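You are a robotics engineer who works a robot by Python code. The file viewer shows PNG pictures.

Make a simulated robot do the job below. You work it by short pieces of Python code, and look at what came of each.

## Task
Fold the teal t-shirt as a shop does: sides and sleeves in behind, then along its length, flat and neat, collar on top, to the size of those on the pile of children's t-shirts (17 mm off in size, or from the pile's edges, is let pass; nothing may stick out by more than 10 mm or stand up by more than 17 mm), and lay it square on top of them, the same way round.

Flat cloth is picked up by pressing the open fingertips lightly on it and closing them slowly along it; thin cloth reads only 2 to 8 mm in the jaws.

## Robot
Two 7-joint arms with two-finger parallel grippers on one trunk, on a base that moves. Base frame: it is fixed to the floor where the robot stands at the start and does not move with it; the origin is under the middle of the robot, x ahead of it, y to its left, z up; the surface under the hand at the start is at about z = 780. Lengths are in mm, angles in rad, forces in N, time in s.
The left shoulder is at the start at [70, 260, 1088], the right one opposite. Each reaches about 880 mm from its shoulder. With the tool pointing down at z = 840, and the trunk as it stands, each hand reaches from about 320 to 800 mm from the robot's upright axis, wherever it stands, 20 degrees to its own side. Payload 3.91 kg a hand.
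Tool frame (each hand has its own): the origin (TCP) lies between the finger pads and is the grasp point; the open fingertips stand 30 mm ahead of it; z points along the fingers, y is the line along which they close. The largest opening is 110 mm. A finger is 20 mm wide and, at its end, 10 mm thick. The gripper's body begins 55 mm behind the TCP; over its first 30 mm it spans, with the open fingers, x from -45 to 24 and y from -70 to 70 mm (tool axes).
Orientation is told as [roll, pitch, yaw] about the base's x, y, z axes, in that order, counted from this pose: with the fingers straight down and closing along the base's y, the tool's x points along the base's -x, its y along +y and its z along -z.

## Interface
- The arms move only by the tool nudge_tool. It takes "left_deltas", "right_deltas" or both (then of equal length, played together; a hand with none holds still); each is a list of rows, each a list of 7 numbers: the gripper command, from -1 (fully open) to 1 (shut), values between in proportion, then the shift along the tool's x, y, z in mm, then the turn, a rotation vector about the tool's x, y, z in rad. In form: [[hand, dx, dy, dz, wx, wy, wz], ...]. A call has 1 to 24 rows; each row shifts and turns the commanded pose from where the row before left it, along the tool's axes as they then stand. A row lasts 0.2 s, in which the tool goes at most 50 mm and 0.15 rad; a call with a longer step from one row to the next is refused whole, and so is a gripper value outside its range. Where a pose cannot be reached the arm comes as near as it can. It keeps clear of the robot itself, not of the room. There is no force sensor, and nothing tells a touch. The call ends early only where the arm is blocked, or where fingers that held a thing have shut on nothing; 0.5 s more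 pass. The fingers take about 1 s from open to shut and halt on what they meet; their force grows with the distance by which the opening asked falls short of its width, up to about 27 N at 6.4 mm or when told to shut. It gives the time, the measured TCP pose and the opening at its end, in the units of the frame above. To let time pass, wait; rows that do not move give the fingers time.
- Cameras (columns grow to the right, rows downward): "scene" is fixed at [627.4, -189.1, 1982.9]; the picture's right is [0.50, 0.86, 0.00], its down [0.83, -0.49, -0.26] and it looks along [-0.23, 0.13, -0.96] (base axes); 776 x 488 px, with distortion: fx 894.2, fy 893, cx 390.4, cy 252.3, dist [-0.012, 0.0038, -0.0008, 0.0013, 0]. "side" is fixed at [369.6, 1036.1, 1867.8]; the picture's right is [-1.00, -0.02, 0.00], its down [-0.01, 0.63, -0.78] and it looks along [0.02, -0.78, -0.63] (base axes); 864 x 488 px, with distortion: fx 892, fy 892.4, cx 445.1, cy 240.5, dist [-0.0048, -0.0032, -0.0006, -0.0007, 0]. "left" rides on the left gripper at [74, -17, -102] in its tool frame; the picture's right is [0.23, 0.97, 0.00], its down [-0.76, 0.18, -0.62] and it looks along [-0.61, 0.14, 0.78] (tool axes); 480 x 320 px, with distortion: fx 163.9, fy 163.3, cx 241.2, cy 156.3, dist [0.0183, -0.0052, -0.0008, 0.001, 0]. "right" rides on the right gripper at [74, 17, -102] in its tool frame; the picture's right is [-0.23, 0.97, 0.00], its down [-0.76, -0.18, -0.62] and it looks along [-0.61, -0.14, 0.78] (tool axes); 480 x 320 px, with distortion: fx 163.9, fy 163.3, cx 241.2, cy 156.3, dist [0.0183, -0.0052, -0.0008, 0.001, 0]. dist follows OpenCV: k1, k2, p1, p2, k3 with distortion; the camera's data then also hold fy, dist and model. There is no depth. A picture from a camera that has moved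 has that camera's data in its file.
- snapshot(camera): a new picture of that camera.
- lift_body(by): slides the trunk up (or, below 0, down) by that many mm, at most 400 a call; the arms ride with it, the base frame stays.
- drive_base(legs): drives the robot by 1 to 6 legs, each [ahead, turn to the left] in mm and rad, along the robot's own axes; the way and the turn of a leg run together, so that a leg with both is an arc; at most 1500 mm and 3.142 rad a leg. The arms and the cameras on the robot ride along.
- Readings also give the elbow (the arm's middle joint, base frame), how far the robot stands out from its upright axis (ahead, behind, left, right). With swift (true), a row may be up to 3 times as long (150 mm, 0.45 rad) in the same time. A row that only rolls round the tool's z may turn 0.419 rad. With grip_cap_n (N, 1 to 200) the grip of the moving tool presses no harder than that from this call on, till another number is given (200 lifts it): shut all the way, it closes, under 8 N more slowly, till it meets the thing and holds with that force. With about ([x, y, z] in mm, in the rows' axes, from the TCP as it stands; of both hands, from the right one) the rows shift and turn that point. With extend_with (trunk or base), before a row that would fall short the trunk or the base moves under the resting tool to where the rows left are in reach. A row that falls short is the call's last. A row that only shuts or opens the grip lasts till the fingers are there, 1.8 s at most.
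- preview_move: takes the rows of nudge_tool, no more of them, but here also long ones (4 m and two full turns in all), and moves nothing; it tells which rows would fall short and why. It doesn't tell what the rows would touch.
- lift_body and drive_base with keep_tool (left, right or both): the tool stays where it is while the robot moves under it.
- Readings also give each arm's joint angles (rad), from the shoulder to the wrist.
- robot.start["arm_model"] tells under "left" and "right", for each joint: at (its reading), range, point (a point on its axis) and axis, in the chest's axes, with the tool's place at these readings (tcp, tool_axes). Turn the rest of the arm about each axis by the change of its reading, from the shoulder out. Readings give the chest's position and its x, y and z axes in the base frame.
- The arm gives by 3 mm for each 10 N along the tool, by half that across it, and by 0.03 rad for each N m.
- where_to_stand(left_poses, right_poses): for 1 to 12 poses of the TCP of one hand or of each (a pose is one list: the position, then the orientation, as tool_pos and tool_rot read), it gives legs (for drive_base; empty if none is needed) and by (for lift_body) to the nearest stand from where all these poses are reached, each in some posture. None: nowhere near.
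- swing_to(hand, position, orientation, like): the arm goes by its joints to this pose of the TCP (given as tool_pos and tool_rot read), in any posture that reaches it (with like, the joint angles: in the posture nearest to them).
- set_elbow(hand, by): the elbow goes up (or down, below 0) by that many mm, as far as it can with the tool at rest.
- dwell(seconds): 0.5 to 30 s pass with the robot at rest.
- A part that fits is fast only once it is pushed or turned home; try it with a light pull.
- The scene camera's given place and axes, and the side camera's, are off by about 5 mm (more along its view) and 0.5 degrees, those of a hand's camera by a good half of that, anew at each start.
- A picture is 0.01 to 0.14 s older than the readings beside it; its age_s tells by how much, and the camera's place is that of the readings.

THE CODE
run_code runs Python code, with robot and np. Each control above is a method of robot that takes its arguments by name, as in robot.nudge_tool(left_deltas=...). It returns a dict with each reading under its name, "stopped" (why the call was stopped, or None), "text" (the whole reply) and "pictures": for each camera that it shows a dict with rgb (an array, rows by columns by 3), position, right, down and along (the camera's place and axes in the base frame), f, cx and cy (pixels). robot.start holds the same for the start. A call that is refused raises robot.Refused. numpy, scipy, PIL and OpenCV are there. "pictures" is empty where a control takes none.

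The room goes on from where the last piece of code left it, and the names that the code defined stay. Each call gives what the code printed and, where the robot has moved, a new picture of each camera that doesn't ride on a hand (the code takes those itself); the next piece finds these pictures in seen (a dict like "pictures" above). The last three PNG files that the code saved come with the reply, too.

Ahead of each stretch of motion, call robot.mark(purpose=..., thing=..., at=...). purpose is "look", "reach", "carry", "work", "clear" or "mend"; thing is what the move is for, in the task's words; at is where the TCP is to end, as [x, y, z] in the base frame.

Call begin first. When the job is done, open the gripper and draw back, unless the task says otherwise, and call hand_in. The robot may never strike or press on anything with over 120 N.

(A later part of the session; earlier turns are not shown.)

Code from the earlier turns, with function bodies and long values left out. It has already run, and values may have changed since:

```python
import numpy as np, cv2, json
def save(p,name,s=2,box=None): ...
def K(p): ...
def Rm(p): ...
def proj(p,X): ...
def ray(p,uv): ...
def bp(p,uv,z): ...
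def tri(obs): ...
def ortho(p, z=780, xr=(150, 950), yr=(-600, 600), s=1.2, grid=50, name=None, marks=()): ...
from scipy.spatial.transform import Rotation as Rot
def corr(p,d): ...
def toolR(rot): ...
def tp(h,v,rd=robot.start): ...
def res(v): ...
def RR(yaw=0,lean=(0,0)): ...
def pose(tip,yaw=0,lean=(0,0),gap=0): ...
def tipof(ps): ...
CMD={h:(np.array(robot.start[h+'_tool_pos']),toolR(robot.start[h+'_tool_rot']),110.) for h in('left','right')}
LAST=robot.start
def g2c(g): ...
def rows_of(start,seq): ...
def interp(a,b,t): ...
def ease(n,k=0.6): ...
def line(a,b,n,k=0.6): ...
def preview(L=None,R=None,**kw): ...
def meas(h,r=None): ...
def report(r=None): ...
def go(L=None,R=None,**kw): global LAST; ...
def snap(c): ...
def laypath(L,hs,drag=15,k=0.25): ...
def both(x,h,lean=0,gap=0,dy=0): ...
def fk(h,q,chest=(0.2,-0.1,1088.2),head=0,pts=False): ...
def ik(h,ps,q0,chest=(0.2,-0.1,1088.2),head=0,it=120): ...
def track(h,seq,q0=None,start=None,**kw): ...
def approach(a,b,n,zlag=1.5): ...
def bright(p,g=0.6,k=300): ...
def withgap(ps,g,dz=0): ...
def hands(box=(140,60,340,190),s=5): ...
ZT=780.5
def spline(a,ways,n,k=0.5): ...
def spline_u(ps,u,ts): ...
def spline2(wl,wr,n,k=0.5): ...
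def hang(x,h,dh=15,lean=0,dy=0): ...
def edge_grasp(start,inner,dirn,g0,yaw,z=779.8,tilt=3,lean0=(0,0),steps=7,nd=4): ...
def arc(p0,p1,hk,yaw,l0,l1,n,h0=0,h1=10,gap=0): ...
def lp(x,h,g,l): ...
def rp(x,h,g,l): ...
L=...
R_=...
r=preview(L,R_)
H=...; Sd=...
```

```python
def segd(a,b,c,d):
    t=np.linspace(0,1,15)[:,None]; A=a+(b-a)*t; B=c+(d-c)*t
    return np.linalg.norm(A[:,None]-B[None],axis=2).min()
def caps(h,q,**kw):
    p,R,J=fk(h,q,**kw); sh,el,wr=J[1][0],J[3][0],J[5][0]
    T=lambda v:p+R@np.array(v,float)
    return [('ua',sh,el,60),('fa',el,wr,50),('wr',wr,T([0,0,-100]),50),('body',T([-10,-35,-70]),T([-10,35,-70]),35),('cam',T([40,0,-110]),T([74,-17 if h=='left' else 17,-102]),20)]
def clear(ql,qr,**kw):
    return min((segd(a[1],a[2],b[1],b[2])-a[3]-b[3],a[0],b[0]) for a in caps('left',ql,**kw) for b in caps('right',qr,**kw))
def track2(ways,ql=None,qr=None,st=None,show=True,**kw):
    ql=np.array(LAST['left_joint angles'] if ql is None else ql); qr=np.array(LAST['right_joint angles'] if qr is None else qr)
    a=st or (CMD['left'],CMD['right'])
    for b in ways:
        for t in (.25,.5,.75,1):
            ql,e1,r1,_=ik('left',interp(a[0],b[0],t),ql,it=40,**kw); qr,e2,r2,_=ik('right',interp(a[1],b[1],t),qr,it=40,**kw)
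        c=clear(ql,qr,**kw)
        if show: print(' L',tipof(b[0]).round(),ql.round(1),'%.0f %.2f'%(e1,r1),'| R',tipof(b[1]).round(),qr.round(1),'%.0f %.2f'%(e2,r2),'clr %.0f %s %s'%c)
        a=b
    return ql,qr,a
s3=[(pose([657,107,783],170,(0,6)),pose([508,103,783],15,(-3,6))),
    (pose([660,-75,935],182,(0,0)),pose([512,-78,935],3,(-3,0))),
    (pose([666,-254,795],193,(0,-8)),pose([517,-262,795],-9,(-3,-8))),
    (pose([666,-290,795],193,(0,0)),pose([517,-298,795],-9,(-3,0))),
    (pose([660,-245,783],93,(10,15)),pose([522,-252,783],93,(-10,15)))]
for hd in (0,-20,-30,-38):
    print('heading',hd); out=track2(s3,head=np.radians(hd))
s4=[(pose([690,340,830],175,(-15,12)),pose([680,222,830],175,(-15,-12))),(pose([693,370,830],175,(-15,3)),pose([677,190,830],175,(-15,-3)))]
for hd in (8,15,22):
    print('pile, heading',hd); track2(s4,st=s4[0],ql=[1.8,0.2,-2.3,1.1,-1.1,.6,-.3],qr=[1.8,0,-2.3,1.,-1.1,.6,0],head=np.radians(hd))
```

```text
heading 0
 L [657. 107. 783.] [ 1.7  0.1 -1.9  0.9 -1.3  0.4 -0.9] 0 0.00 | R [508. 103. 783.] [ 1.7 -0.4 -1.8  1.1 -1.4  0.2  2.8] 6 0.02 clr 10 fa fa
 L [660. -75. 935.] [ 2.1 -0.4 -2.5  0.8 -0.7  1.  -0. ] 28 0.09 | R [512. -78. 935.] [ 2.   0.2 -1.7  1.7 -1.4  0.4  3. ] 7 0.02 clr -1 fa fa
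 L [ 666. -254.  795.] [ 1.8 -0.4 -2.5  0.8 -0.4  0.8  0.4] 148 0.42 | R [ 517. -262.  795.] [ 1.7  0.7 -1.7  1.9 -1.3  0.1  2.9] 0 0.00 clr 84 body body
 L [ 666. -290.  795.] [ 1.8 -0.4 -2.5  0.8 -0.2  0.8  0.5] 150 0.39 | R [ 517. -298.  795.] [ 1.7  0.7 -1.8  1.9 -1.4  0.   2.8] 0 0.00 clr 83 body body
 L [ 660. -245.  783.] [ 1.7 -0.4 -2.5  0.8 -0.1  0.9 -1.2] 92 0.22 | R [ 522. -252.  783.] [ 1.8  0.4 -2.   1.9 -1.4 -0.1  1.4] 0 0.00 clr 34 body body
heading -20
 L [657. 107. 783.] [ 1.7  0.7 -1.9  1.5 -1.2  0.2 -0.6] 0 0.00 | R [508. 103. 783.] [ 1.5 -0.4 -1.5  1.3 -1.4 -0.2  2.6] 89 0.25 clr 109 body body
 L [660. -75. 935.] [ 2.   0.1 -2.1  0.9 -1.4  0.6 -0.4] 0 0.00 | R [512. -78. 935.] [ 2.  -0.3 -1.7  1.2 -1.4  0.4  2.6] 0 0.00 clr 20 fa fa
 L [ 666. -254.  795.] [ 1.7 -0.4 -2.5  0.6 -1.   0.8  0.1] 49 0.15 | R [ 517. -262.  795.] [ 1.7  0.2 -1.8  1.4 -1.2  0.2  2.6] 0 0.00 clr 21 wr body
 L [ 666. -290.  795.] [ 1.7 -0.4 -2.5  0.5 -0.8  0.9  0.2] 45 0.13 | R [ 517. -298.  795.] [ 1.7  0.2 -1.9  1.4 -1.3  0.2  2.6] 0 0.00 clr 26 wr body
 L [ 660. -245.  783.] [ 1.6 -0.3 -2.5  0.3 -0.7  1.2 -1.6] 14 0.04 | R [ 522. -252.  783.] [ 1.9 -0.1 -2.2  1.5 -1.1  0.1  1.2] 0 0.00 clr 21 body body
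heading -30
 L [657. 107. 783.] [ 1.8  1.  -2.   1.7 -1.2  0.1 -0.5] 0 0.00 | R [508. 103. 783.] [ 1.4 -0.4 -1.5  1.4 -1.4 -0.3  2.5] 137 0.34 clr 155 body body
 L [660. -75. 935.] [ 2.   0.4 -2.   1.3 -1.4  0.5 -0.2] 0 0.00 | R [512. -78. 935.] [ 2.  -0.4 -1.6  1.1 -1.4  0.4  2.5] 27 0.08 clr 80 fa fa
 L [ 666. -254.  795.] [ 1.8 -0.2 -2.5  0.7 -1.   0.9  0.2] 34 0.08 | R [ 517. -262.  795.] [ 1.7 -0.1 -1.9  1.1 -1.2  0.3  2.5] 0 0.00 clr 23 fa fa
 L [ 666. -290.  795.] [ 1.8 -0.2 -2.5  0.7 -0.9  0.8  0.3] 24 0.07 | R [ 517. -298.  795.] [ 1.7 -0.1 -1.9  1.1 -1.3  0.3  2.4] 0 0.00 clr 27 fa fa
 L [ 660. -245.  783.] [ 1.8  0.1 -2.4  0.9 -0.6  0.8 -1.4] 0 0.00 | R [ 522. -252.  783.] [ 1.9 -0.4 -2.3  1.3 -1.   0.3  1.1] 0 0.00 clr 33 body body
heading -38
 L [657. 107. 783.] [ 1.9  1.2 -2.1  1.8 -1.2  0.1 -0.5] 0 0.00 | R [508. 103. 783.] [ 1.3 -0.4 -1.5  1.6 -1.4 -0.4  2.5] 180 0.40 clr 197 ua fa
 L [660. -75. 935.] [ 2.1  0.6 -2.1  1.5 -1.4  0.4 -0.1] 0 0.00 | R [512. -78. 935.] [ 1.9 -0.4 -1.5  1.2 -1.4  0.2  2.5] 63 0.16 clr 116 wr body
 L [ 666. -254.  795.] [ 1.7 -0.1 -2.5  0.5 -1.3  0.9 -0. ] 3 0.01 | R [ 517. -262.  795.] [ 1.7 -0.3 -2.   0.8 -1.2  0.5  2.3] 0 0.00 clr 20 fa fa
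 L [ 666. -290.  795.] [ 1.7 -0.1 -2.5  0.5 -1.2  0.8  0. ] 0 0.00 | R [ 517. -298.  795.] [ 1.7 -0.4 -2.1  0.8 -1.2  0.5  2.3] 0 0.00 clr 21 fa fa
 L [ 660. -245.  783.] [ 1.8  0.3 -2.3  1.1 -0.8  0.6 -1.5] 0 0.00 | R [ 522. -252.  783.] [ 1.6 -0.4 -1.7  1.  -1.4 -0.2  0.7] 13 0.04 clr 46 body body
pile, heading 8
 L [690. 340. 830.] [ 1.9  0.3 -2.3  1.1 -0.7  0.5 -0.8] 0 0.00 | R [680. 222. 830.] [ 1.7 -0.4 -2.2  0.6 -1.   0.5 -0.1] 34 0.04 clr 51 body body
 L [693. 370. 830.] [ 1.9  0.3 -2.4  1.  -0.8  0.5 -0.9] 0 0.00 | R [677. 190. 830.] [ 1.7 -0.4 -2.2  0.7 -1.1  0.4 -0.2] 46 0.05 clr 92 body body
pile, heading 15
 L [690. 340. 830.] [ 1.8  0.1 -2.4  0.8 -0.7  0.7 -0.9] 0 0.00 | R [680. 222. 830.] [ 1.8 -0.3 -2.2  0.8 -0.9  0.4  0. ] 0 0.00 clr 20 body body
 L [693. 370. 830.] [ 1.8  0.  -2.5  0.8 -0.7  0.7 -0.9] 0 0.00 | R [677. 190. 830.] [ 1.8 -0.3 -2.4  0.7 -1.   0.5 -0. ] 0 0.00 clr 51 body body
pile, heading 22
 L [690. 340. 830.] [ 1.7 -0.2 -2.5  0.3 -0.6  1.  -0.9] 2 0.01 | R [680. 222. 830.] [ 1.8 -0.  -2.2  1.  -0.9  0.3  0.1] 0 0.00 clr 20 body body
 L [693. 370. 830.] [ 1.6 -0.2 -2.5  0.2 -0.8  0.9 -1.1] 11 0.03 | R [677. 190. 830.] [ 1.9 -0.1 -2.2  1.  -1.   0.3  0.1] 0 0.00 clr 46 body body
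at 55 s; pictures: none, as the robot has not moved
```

```python
import time
def feas(h,ps,hd,zc,q0,fwd=0):
    q,e,r,_=ik(h,ps,q0,chest=(fwd,0,zc),head=np.radians(hd),it=60); return e<1 and r<0.005
qL=np.array([1.8,0.1,-2.1,1.1,-1.1,.5,-.3]); qR=np.array([1.8,0,-1.9,1.3,-1.2,.3,2.5])
cases=[('R start','right',pose([508,114,781],12,(-4,4))),('R start lean','right',pose([508,114,781],12,(-10,4))),('L start','left',pose([657,120,781],170,(0,4))),
 ('L mid','left',pose([660,-75,930],182,(0,0))),('L mid lean','left',pose([660,-75,930],182,(0,22))),
 ('R mid','right',pose([512,-78,930],3,(-4,0))),('R mid lean','right',pose([512,-78,930],3,(-8,-22))),
 ('L end','left',pose([666,-254,795],193,(0,-3))),('L wipe','left',pose([666,-295,795],193,(0,0))),('R end','right',pose([517,-262,795],-9,(-5,-10))),
 ('L g4','left',pose([665,-240,783],93,(8,20))),('R g4','right',pose([520,-247,783],93,(-8,20))),('R g4 up','right',pose([520,-247,783],93,(-8,12)))]
t0=time.time()
for zc in (1010,1088):
    print('zc',zc)
    for nm,h,ps in cases:
        ok=[hd for hd in range(-45,21,4) if feas(h,ps,hd,zc,qL if h=='left' else (qR if 'g4' not in nm else qR-np.eye(7)[6]*1.5))]
        print('  ',nm,ok[:1],ok[-1:],len(ok))
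print(time.time()-t0)
```

```text
zc 1010
   R start [3] [7] 2
   R start lean [] [] 0
   L start [-41] [7] 13
   L mid [-45] [-17] 8
   L mid lean [-45] [3] 13
   R mid [-21] [-1] 6
   R mid lean [-37] [-5] 9
   L end [-45] [-37] 3
   L wipe [-45] [-41] 2
   R end [-41] [7] 13
   L g4 [-45] [-17] 8
   R g4 [-29] [19] 13
   R g4 up [-33] [19] 14
zc 1088
   R start [3] [7] 2
   R start lean [3] [3] 1
   L start [-45] [7] 14
   L mid [-45] [-13] 9
   L mid lean [-45] [3] 13
   R mid [-21] [-5] 5
   R mid lean [-37] [-5] 9
   L end [-45] [-37] 3
   L wipe [-45] [-41] 2
   R end [-37] [19] 15
   L g4 [-45] [-21] 7
   R g4 [-29] [19] 13
   R g4 up [-33] [19] 14
6.423330783843994
at 55 s; pictures: none, as the robot has not moved
```

```python
def rotp(ps,deg):
    B=Rot.from_euler('z',deg,degrees=True).as_matrix(); return (B@ps[0],B@ps[1],ps[2])
def vprev(items,cur=0):
    L=[rotp(a,cur-h) for h,a,b in items]; R=[rotp(b,cur-h) for h,a,b in items]
    return preview(L,R)
h0,h1=6,-30
midL=pose([659,-72,925],180,(-6,20)); midR=pose([512,-76,925],12,(-8,-18))
items=[(h0,pose([657,120,830],168,(-2,4),42),pose([508,114,830],20,(-2,4),42)),
 (h0,pose([657,118,781],168,(-2,4),42),pose([508,112,781],20,(-2,4),42)),
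 (h0,pose([657,96,781],168,(-2,4),0),pose([508,92,781],20,(-2,4),0)),
 (h0,pose([658,40,885],172,(-4,14),0),pose([510,36,885],18,(-5,-6),0)),
 (h0,midL,midR),(-3,midL,midR),(-12,midL,midR),(-21,midL,midR),(h1,midL,midR),
 (h1,pose([663,-190,885],188,(-10,8),0),pose([515,-196,885],2,(-10,-14),0)),
 (h1,pose([666,-254,796],193,(-12,-2),0),pose([517,-262,796],-9,(-12,-8),0)),
 (h1,pose([666,-295,794],193,(-12,0),16),pose([517,-303,794],-9,(-12,0),16)),
 (h1,pose([668,-280,835],150,(-6,10),30),pose([516,-288,835],40,(-12,8),30)),
 (h1,pose([667,-240,783],93,(7,18),45),pose([518,-247,783],93,(-7,18),45)),
 (h1,pose([645,-240,783],93,(14,18),0),pose([540,-247,783],93,(-14,18),0)),
]
r=vprev(items)
```

```text
left hand would fall short: row 2, 3, 4 (row 2: the arm would meet the other arm; short by 6.0 mm and 0.0 rad; another posture of the arm reaches the last pose; with extend_with the robot looks for a place from which the rows are in reach)
right hand would fall short: row 1, 2, 3 (row 1: the arm would meet the other arm; short by 57.0 mm and 0.209 rad; another posture of the arm reaches the last pose; with extend_with the robot looks for a place from which the rows are in reach)
at 55 s; pictures: scene, side
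```

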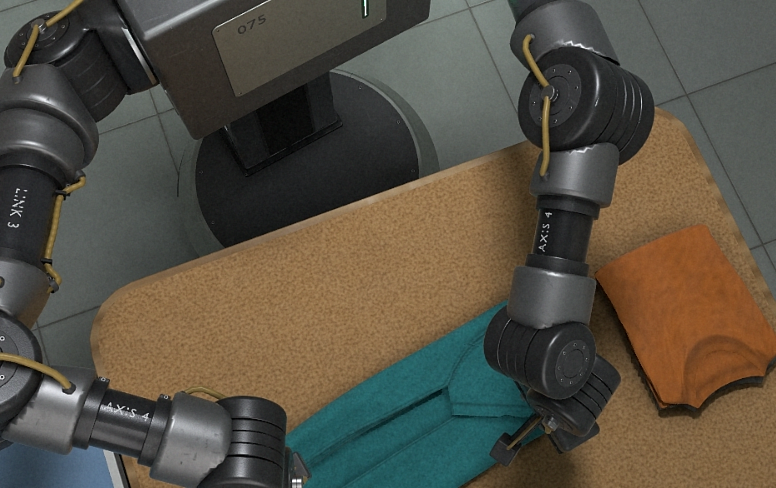

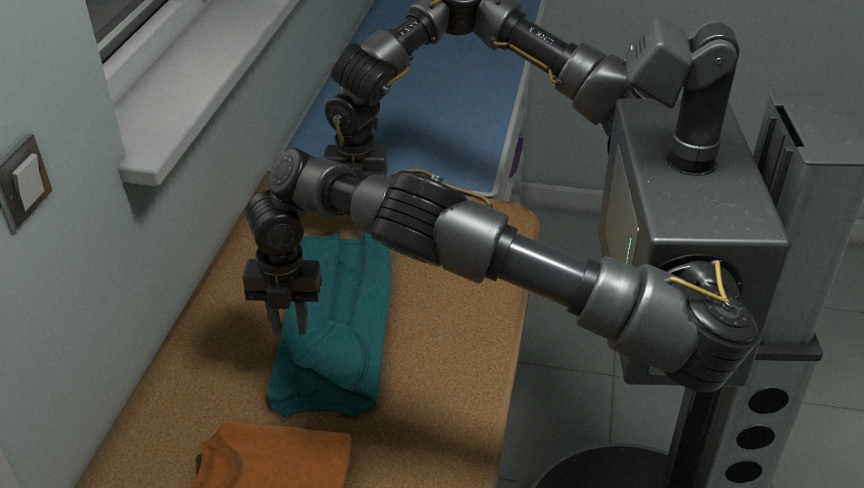

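```python
import re
def q_prev(items,cur=0,dz=0):
    def f(p,h):
        p=rotp(p,cur-h); return (p[0]-np.array([0,0,dz]),p[1],p[2])
    L=[f(a,h) for h,a,b in items]; R=[f(b,h) for h,a,b in items]
    r=robot.preview_move(left_deltas=rows_of(CMD['left'],L),right_deltas=rows_of(CMD['right'],R))
    t=r['text']
    if 'every row is in reach' in t: return 'OK'
    return ' | '.join(l[0]+':'+re.sub(r'\(1 is at the shoulder\)','',l.split('short: ')[1].split(' rad')[0]) for l in t.split('\n') if 'short: ' in l)
t0=time.time()
for h0 in (4,10,16):
    for rl,ll in ((-15,0),(-25,0),(-25,-12),(-35,-12),(-35,-25)):
        a=pose([657,118,781],168,(ll,4),42); b=pose([508,112,781],25,(rl,4),42)
        pre=(h0,pose([657,118,830],168,(ll,4),42),pose([508,-60,830],40,(rl,4),42))
        print(h0,rl,ll,q_prev([pre,(h0,a,b)]))
print(time.time()-t0)
```

```text
4 -15 0 OK
4 -25 0 OK
4 -25 -12 OK
4 -35 -12 r:row 1, 2 (row 1: joint 5, 7 at its end ; short by 12.0 mm and 0.07
4 -35 -25 r:row 1, 2 (row 1: joint 5, 7 at its end ; short by 12.0 mm and 0.07
10 -15 0 r:row 2 (row 2: the arm would meet the other arm; short by 70.0 mm and 0.105
10 -25 0 r:row 2 (row 2: joint 5, 7 at its end ; short by 179.0 mm and 0.262
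10 -25 -12 r:row 2 (row 2: joint 5, 7 at its end ; short by 179.0 mm and 0.262
10 -35 -12 r:row 1, 2 (row 1: joint 5, 7 at its end ; short by 19.0 mm and 0.122
10 -35 -25 r:row 1, 2 (row 1: joint 5, 7 at its end ; short by 19.0 mm and 0.122
16 -15 0 l:row 1, 2 (row 1: joint 2, 3 at its end ; short by 39.0 mm and 0.419 | r:row 2 (row 2: joint 5, 7 at its end ; short by 112.0 mm and 0.175
16 -25 0 l:row 1, 2 (row 1: joint 2, 3 at its end ; short by 40.0 mm and 0.419 | r:row 1, 2 (row 1: joint 5, 7 at its end ; short by 9.0 mm and 0.07
16 -25 -12 r:row 1, 2 (row 1: joint 5, 7 at its end ; short by 9.0 mm and 0.07
16 -35 -12 r:row 1, 2 (row 1: joint 7 at its end ; short by 22.0 mm and 0.175
16 -35 -25 r:row 1, 2 (row 1: joint 7 at its end ; short by 22.0 mm and 0.175
5.422870635986328
at 55 s; pictures: scene, side
```

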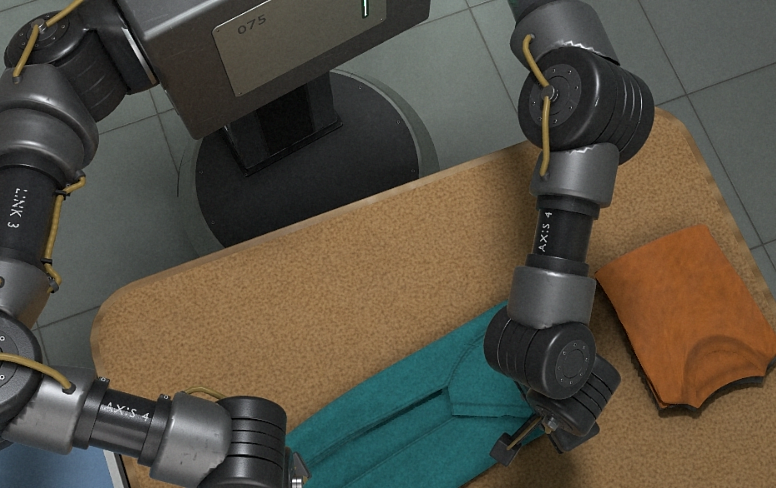

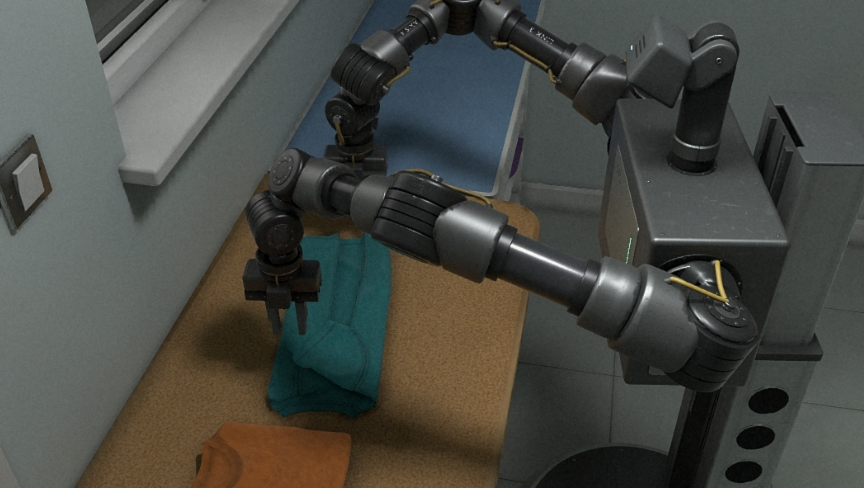

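```python
def lean_for(yaw,side,tilt,outer):
    """side: lean toward the camera's side; tilt: toward the outer finger (outer = xy direction hint)"""
    a=np.radians(yaw); cam=-np.array([np.cos(a),np.sin(a)]); cl=np.array([-np.sin(a),np.cos(a)])
    if cl@np.array(outer)<0: cl=-cl
    return tuple(side*cam+tilt*cl)
for h0 in (0,3):
  for yw in (15,25):
    for sd in (6,10,15):
        a=pose([657,118,781],168,lean_for(168,0,4,(0,1)),42); b=pose([506,110,781],yw,lean_for(yw,sd,4,(0,1)),42)
        pre=(h0,(a[0]+[0,0,50],a[1],42),pose([508,-60,830],45,(-10,-3),42))
        print(h0,yw,sd,q_prev([pre,(h0,(a[0]+[0,0,20],a[1],42),(b[0]+[0,0,20],b[1],42)),(h0,a,b)]))
```

```text
0 15 6 OK
0 15 10 OK
0 15 15 OK
0 25 6 OK
0 25 10 OK
0 25 15 OK
3 15 6 r:row 2, 3 (row 2: the arm would meet the other arm; short by 16.0 mm and 0.052
3 15 10 l:row 3 (row 3: the arm would meet the other arm; short by 11.0 mm and 0.0 | r:row 2, 3 (row 2: the arm would meet the other arm; short by 5.0 mm and 0.017
3 15 15 r:row 2 (row 2: joint 5, 7 at its end ; short by 7.0 mm and 0.017
3 25 6 OK
3 25 10 OK
3 25 15 OK
at 55 s; pictures: scene, side
```

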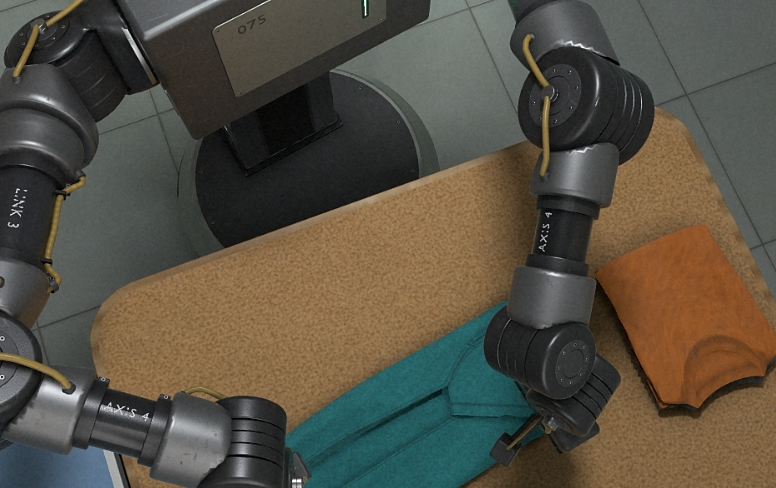

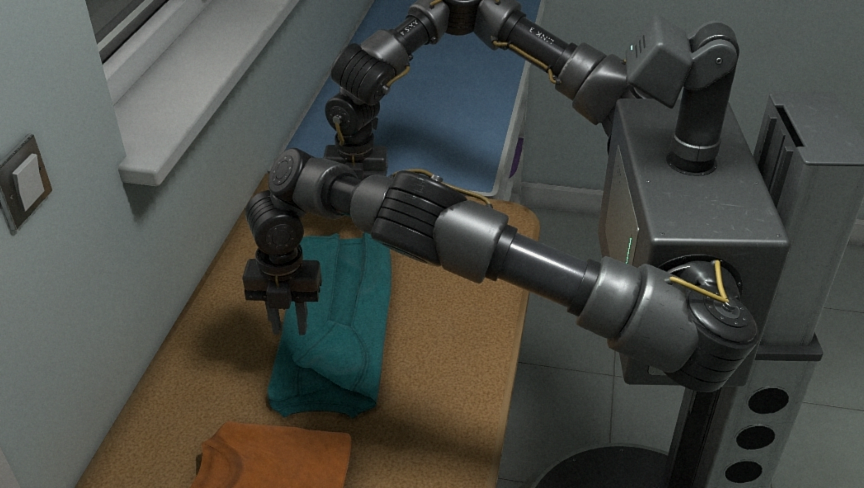

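```python
a=pose([657,118,781],168,lean_for(168,0,4,(0,1)),42); b=pose([506,110,781],20,lean_for(20,7,4,(0,1)),42)
def up(p,d): return (p[0]+np.array([0,0,d]),p[1],p[2])
def items_for(h1,ym,lm,rm,el,er):
    midL=pose([659,ym+2,925],178,lm); midR=pose([512,ym-2,925],14,rm)
    return [(0,up(a,50),pose([508,-60,830],45,(-10,-3),42)),(0,up(a,20),up(b,20)),(0,a,b),
     (0,pose([658,45,880],172,(lm[0]/2,(lm[1]+4)/2),0),pose([510,41,880],18,((rm[0]-8)/2,rm[1]/2),0)),
     (0,midL,midR),(h1/3,midL,midR),(2*h1/3,midL,midR),(h1,midL,midR),
     (h1,pose([663,-190,885],188,((lm[0]+el[0])/2,(lm[1]+el[1])/2),0),pose([515,-196,885],2,((rm[0]+er[0])/2,(rm[1]+er[1])/2),0)),
     (h1,pose([666,-254,796],193,el,0),pose([517,-262,796],-12,er,0)),
     (h1,pose([666,-295,794],193,(el[0],0),16),pose([517,-303,794],-12,(er[0],0),16)),
     (h1,pose([668,-280,835],150,(-2,10),30),pose([516,-288,835],40,(-12,8),30)),
     (h1,pose([667,-240,783],93,(7,15),45),pose([518,-247,783],93,(-7,15),45)),
     (h1,pose([645,-240,783],93,(14,15),0),pose([540,-247,783],93,(-14,15),0))]
for h1 in (-26,-30,-34):
    for ym,lm,rm in ((-75,(-6,20),(-12,-18)),(-75,(0,25),(-15,-12)),(-60,(0,20),(-15,-20))):
        print(h1,ym,lm,rm,q_prev(items_for(h1,ym,lm,rm,(-8,0),(-14,-8))))
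```

```text
-26 -75 (-6, 20) (-12, -18) l:row 11, 12 (row 11: joint 3 at its end ; short by 41.0 mm and 0.0
-26 -75 (0, 25) (-15, -12) l:row 11, 12 (row 11: joint 3 at its end ; short by 41.0 mm and 0.0
-26 -60 (0, 20) (-15, -20) l:row 11, 12 (row 11: joint 3 at its end ; short by 41.0 mm and 0.0
-30 -75 (-6, 20) (-12, -18) l:row 11, 12 (row 11: joint 3 at its end ; short by 16.0 mm and 0.0
-30 -75 (0, 25) (-15, -12) l:row 11, 12 (row 11: joint 3 at its end ; short by 16.0 mm and 0.0
-30 -60 (0, 20) (-15, -20) l:row 11, 12 (row 11: joint 3 at its end ; short by 16.0 mm and 0.0
-34 -75 (-6, 20) (-12, -18) OK
-34 -75 (0, 25) (-15, -12) OK
-34 -60 (0, 20) (-15, -20) OK
at 55 s; pictures: scene, side
```

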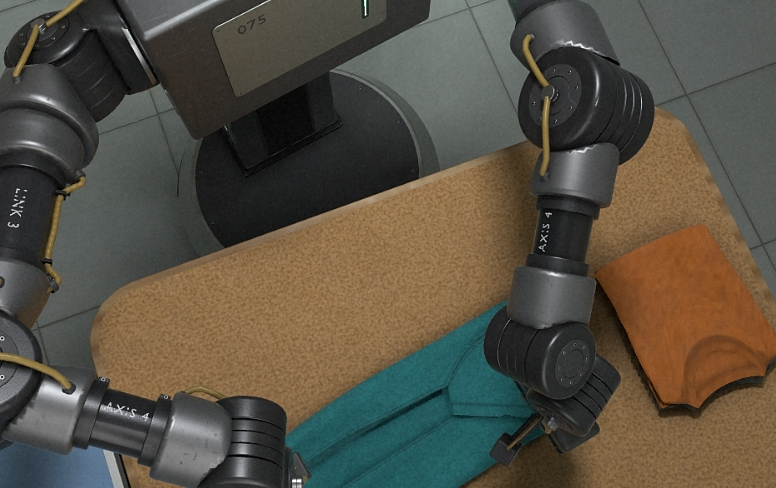

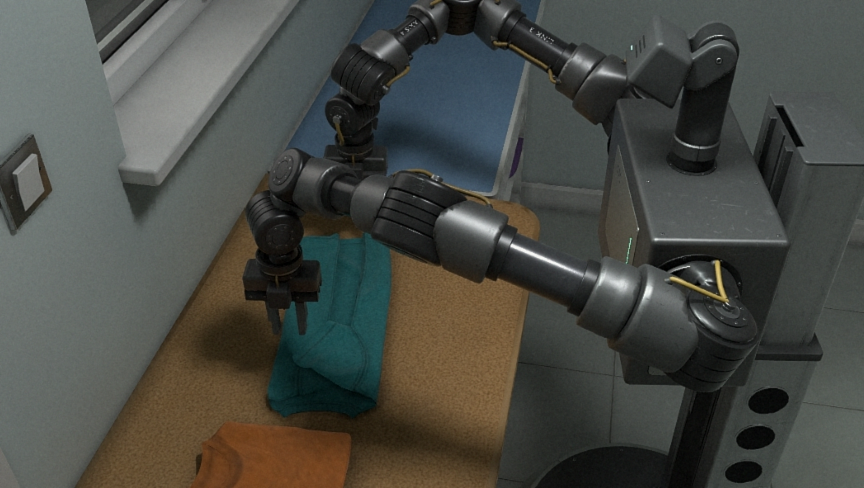

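```python
def dirn(yaw,hint):
    a=np.radians(yaw); cl=np.array([-np.sin(a),np.cos(a)]); return cl if cl@np.array(hint)>0 else -cl
yl,yr_=168,15
inL=np.array([650,97.]); inR=np.array([513.5,87.]); oL=dirn(yl,(0,1)); oR=dirn(yr_,(0,1))
def gp(inner,o,yaw,side,g,z=780,tilt=4): 
    c=inner+o*max(g,5)/2; return pose([c[0],c[1],z],yaw,lean_for(yaw,side,tilt,o),g)
def path3(h1,lm,rm,el,er,sd):
    midL=pose([654,-72,925],178,lm); midR=pose([518,-76,925],12,rm)
    return [(0,gp(inL,oL,yl,0,46,830),pose([508,-60,830],45,(-10,-3),46)),(0,gp(inL,oL,yl,0,46,800),gp(inR,oR,yr_,sd,46,800)),(0,gp(inL,oL,yl,0,46),gp(inR,oR,yr_,sd,46)),(0,gp(inL,oL,yl,0,0,tilt=8),gp(inR,oR,yr_,sd,0,tilt=8)),
     (0,pose([652,45,880],172,(lm[0]/2,(lm[1]+8)/2),0),pose([515,38,880],15,((rm[0]-12)/2,rm[1]/2),0)),
     (0,midL,midR),(h1/3,midL,midR),(2*h1/3,midL,midR),(h1,midL,midR),
     (h1,pose([657,-195,885],188,((lm[0]+el[0])/2,(lm[1]+el[1])/2),0),pose([521,-195,885],2,((rm[0]+er[0])/2,(rm[1]+er[1])/2),0)),
     (h1,pose([658,-260,798],195,el,0),pose([522,-257,798],-12,er,0)),
     (h1,pose([666,-305,794],195,(el[0],0),16),pose([513,-303,794],-12,(er[0],0),16))]
for sd in (7,10,13):
    print(sd,q_prev(path3(-34,(0,22),(-15,-14),(-7,-2),(-15,-8),sd)))
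```

```text
7 l:row 12 (row 12: joint 3 at its end ; short by 5.0 mm and 0.0
10 l:row 12 (row 12: joint 3 at its end ; short by 5.0 mm and 0.0
13 l:row 12 (row 12: joint 3 at its end ; short by 5.0 mm and 0.0
at 55 s; pictures: scene, side
```

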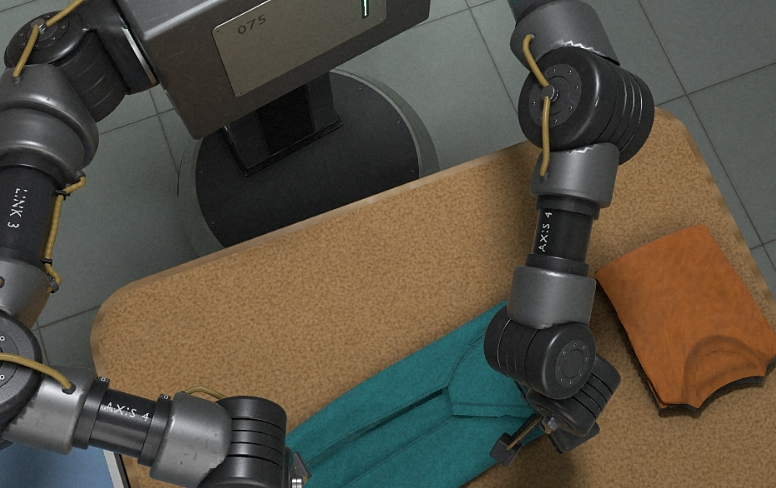

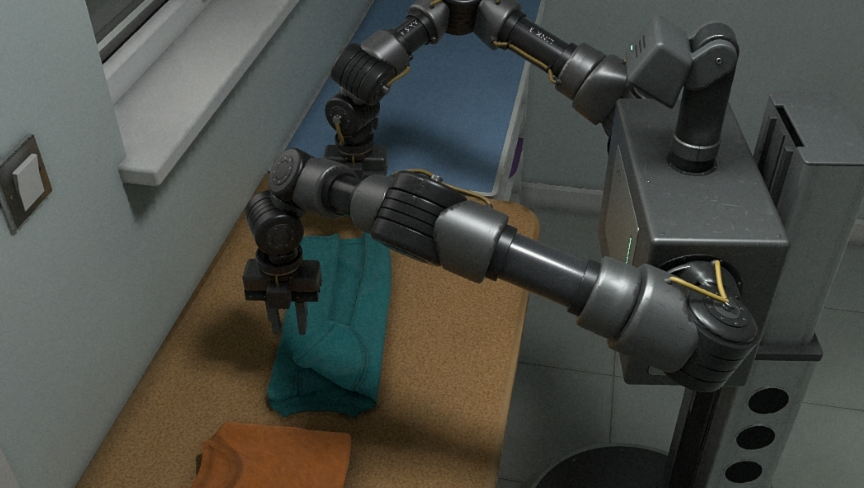

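```python
Lg=gp(inL,oL,yl,0,46,805); Rg=gp(inR,oR,yr_,8,46,805)
wl=[pose([652,95,845],135,(1,2),40),Lg]; wr=[pose([520,-40,845],48,(-8,-2),40),Rg]
L,R_=spline2(wl,wr,16,0.4)
r=preview(L,R_)
if 'every row is in reach' in r['text']:
    robot.mark(purpose='reach',thing='teal t-shirt, both shoulders',at=list(Lg[0]))
    go(L,R_)
    H={c:snap(c) for c in('left','right')}; S=snap('scene'); Sd=snap('side')
    ortho(bright(H['left']),z=786,xr=(560,720),yr=(20,200),s=4,grid=20,name='o1.png')
    ortho(bright(H['right']),z=786,xr=(440,600),yr=(20,200),s=4,grid=20,name='o2.png')
    save(bright(Sd),'a.png',5,(230,330,420,440))
```

```text
every row is in reach
left tip [654.6 118.7 805. ] err [-0.2 -0.7 -0. ] rot err [-0.003 -0.002 -0.003] gap 45.5 q [1.754, 0.058, -2.068, 0.93, -1.227, 0.487, -0.869] elbow [446.0, 255.0, 1142.0]
right tip [506.1 109.3 805.4] err [-1.5  0.   0.4] rot err [0.    0.001 0.002] gap 45.5 q [1.791, -0.339, -1.878, 1.274, -1.304, 0.155, 2.927] elbow [411.0, -106.0, 1154.0]
t 58.3 stopped None chest [0.4, 0.1, 1087.7]
at 58 s; pictures: scene, side, o1.png, o2.png, a.png
```

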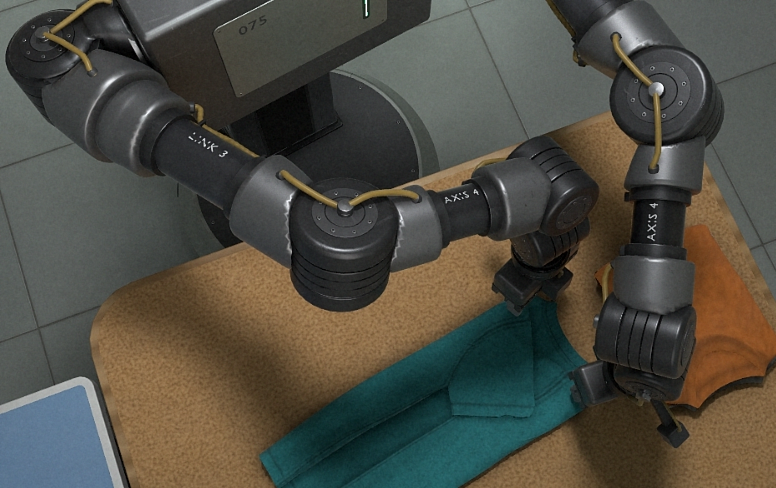

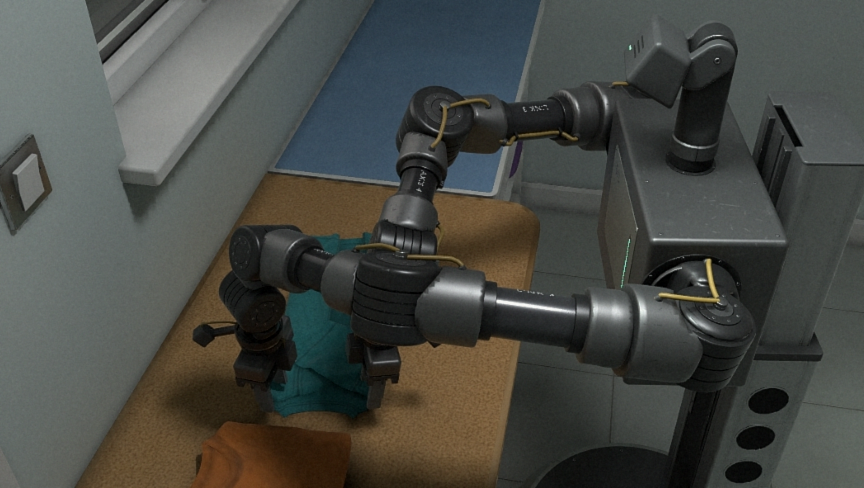

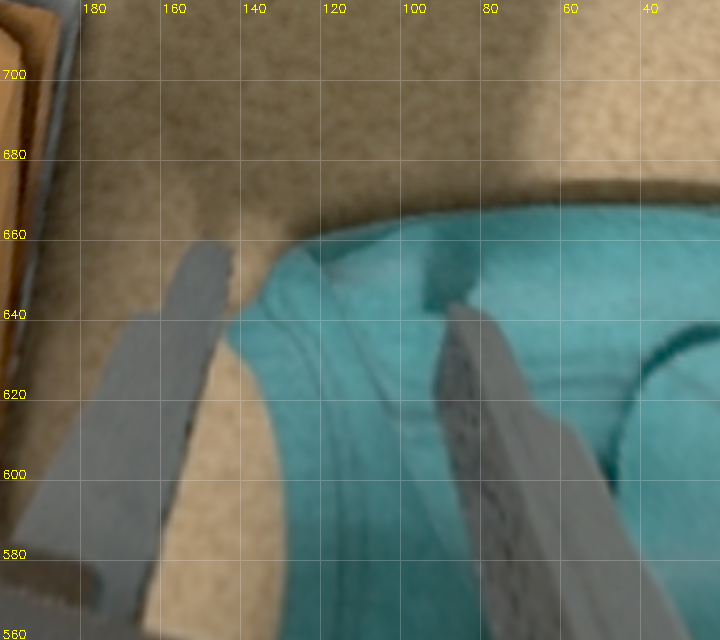

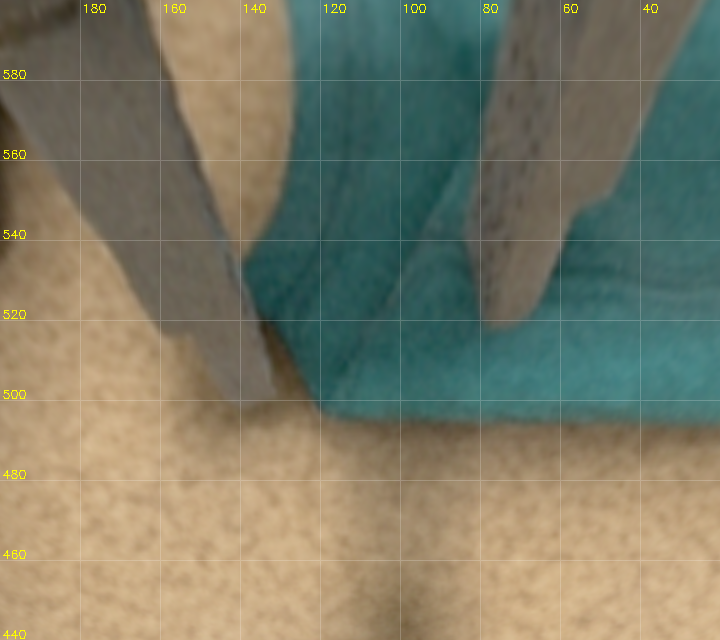

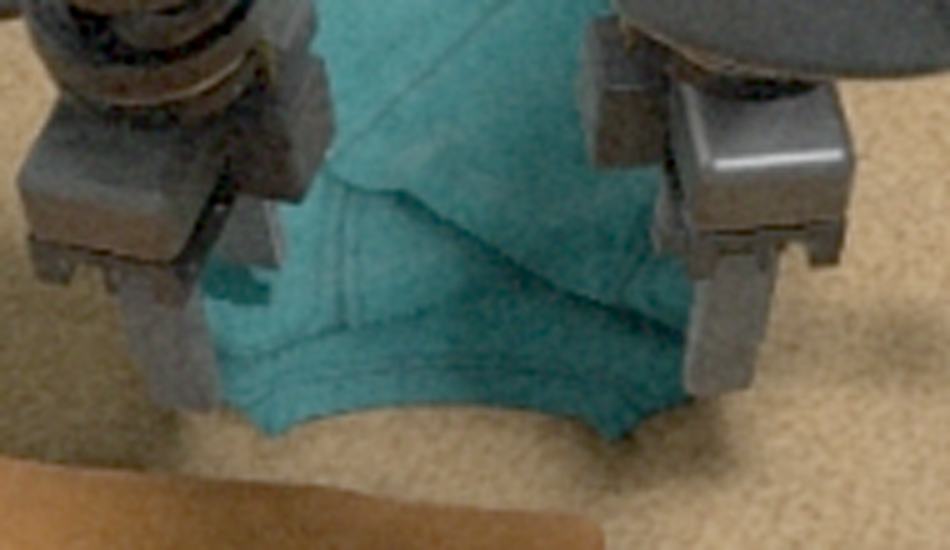

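```python
inL=np.array([647.5,97.]); inR=np.array([515.5,87.])
def egrasp(start,inner,o,yaw,side,g0,z,t0=4,t1=9,steps=9,nd=4):
    p0=gp(inner,o,yaw,side,g0,z,t0)
    seq=line(start,p0,nd,1)+[p0]
    for f in np.linspace(0,1,steps+1)[1:]:
        seq.append(gp(inner,o,yaw,side,g0*(1-f),z,t0+(t1-t0)*f**2))
    return seq+[seq[-1]]
L=egrasp(CMD['left'],inL,oL,yl,0,46,780.3); R_=egrasp(CMD['right'],inR,oR,yr_,8,46,781.7)
r=preview(L,R_)
if 'every row is in reach' in r['text']:
    robot.mark(purpose='work',thing='teal t-shirt: pinch both shoulders',at=list(L[-1][0]))
    go(L,R_)
    H=hands((100,20,380,200),4)
```

```text
every row is in reach
left tip [647.9 100.4 783.8] err [-0.2  0.9  3.5] rot err [ 0.003 -0.003  0.002] gap 4.9 q [1.7, 0.079, -2.019, 0.942, -1.175, 0.475, -0.846] elbow [448.0, 262.0, 1123.0]
right tip [512.8  91.  784.5] err [-2.1  1.3  2.9] rot err [ 0.006 -0.     0.006] gap 3.8 q [1.758, -0.365, -1.934, 1.236, -1.333, 0.133, 2.902] elbow [409.0, -98.0, 1141.0]
t 61.5 stopped None chest [-0.9, 0.6, 1087.7]
at 62 s; pictures: scene, side, a.png, b.png
```

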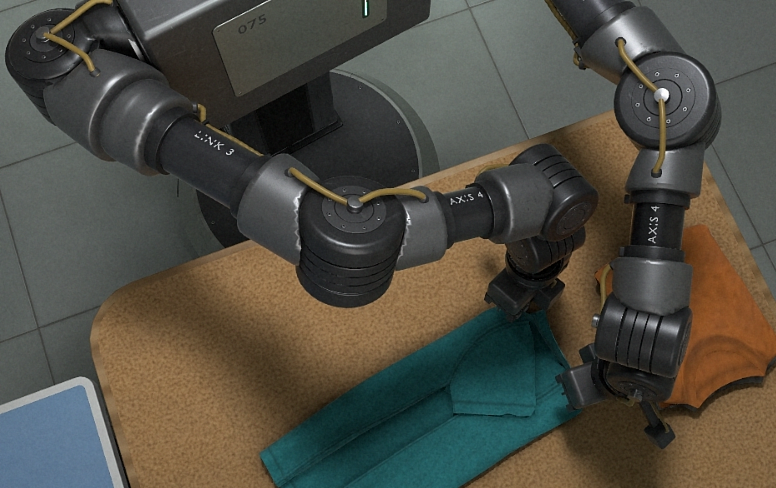

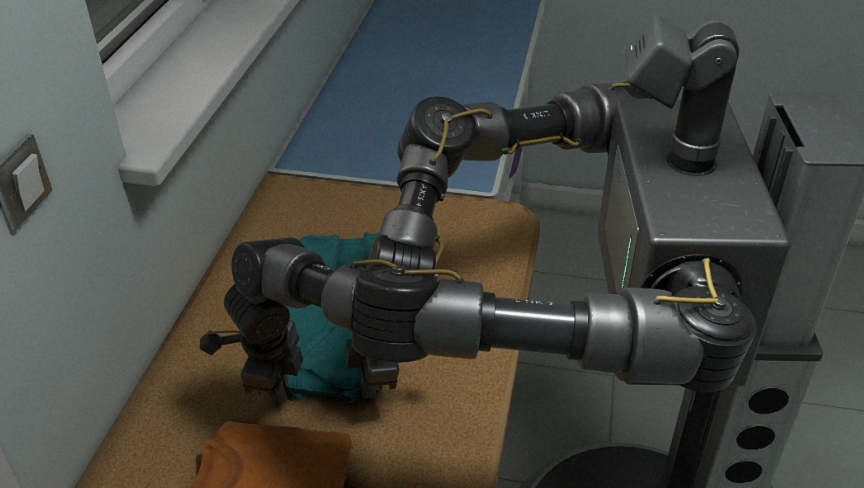

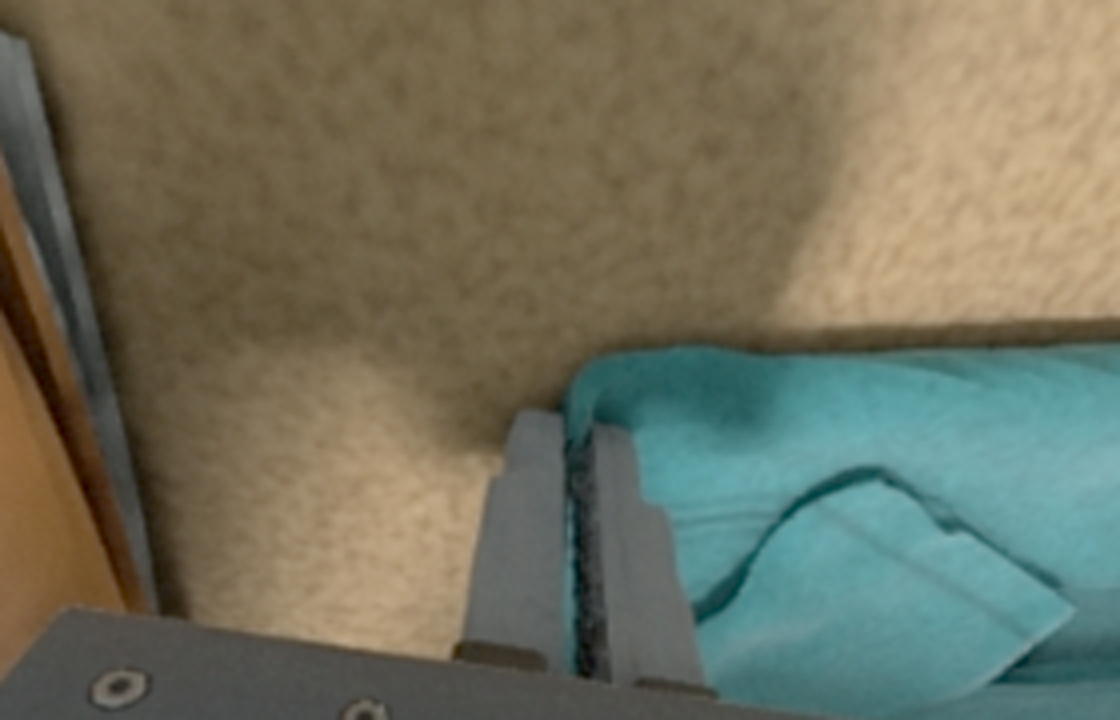

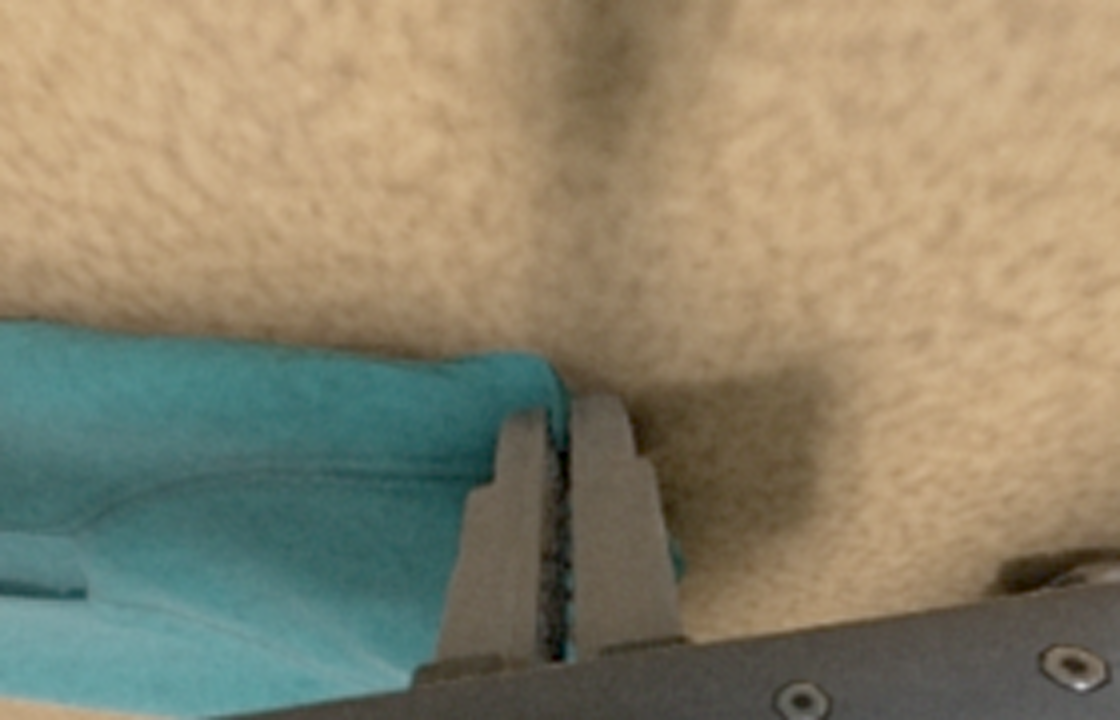

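```python
def arcpt(p0,p1,t,hk=0.88,h0=2,h1=18):
    p0=np.array(p0,float);p1=np.array(p1,float); r=np.linalg.norm(p1-p0)/2
    th=np.pi*t; f=0.75*(1-np.cos(th))/2+0.25*t; c=p0+(p1-p0)*f
    return [c[0],c[1],ZT+hk*r*np.sin(th)+h0+(h1-h0)*t]
aL=((648,99.5),(656,-260)); aR=((515,89.5),(524,-256))
def withtip(p,tip): return (np.array(tip,float)-30*p[1][:,2],p[1],p[2])
midL=pose(arcpt(*aL,0.5,0.84),178,(0,22)); midR=pose(arcpt(*aR,0.5,0.84),12,(-15,-14))
ts=ease(12,0.6)
L=[withtip(interp(CMD['left'],midL,t),arcpt(*aL,t/2,0.84)) for t in ts]
R_=[withtip(interp(CMD['right'],midR,t),arcpt(*aR,t/2,0.84)) for t in ts]
chk=q_prev([(0,a,b) for a,b in zip(L,R_)]+[(h,midL,midR) for h in(-9,-18,-27,-35)]+[(-35,pose(arcpt(*aL,0.75,0.84),188,(-4,10)),pose(arcpt(*aR,0.75,0.84),0,(-15,-11))),(-35,pose(arcpt(*aL,1),195,(-7,-3)),pose(arcpt(*aR,1),-12,(-15,-8))),(-35,pose([665,-305,794],195,(-8,0)),pose([514,-303,794],-12,(-14,0)))])
print(chk)
if chk=='OK':
    robot.mark(purpose='work',thing='teal t-shirt: fold it along its length',at=list(L[-1][0]))
    go(L,R_)
    H=hands((0,0,480,240),3)
```

```text
OK
left tip [651.6 -80.7 942.6] err [-0.3 -0.4  1.1] rot err [-0.002  0.001 -0.002] gap 4.5 q [1.892, -0.265, -2.035, 0.567, -1.145, 0.869, -0.562] elbow [414.0, 134.0, 1189.0]
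right tip [518.7 -83.9 936.2] err [-0.8 -0.7  0.5] rot err [-0.001 -0.     0.004] gap 3.8 q [1.955, 0.421, -1.656, 2.002, -1.25, 0.077, 2.988] elbow [403.0, -387.0, 1220.0]
t 64.4 stopped None chest [0.3, -0.1, 1088.4]
at 65 s; pictures: scene, side, a.png, b.png
```

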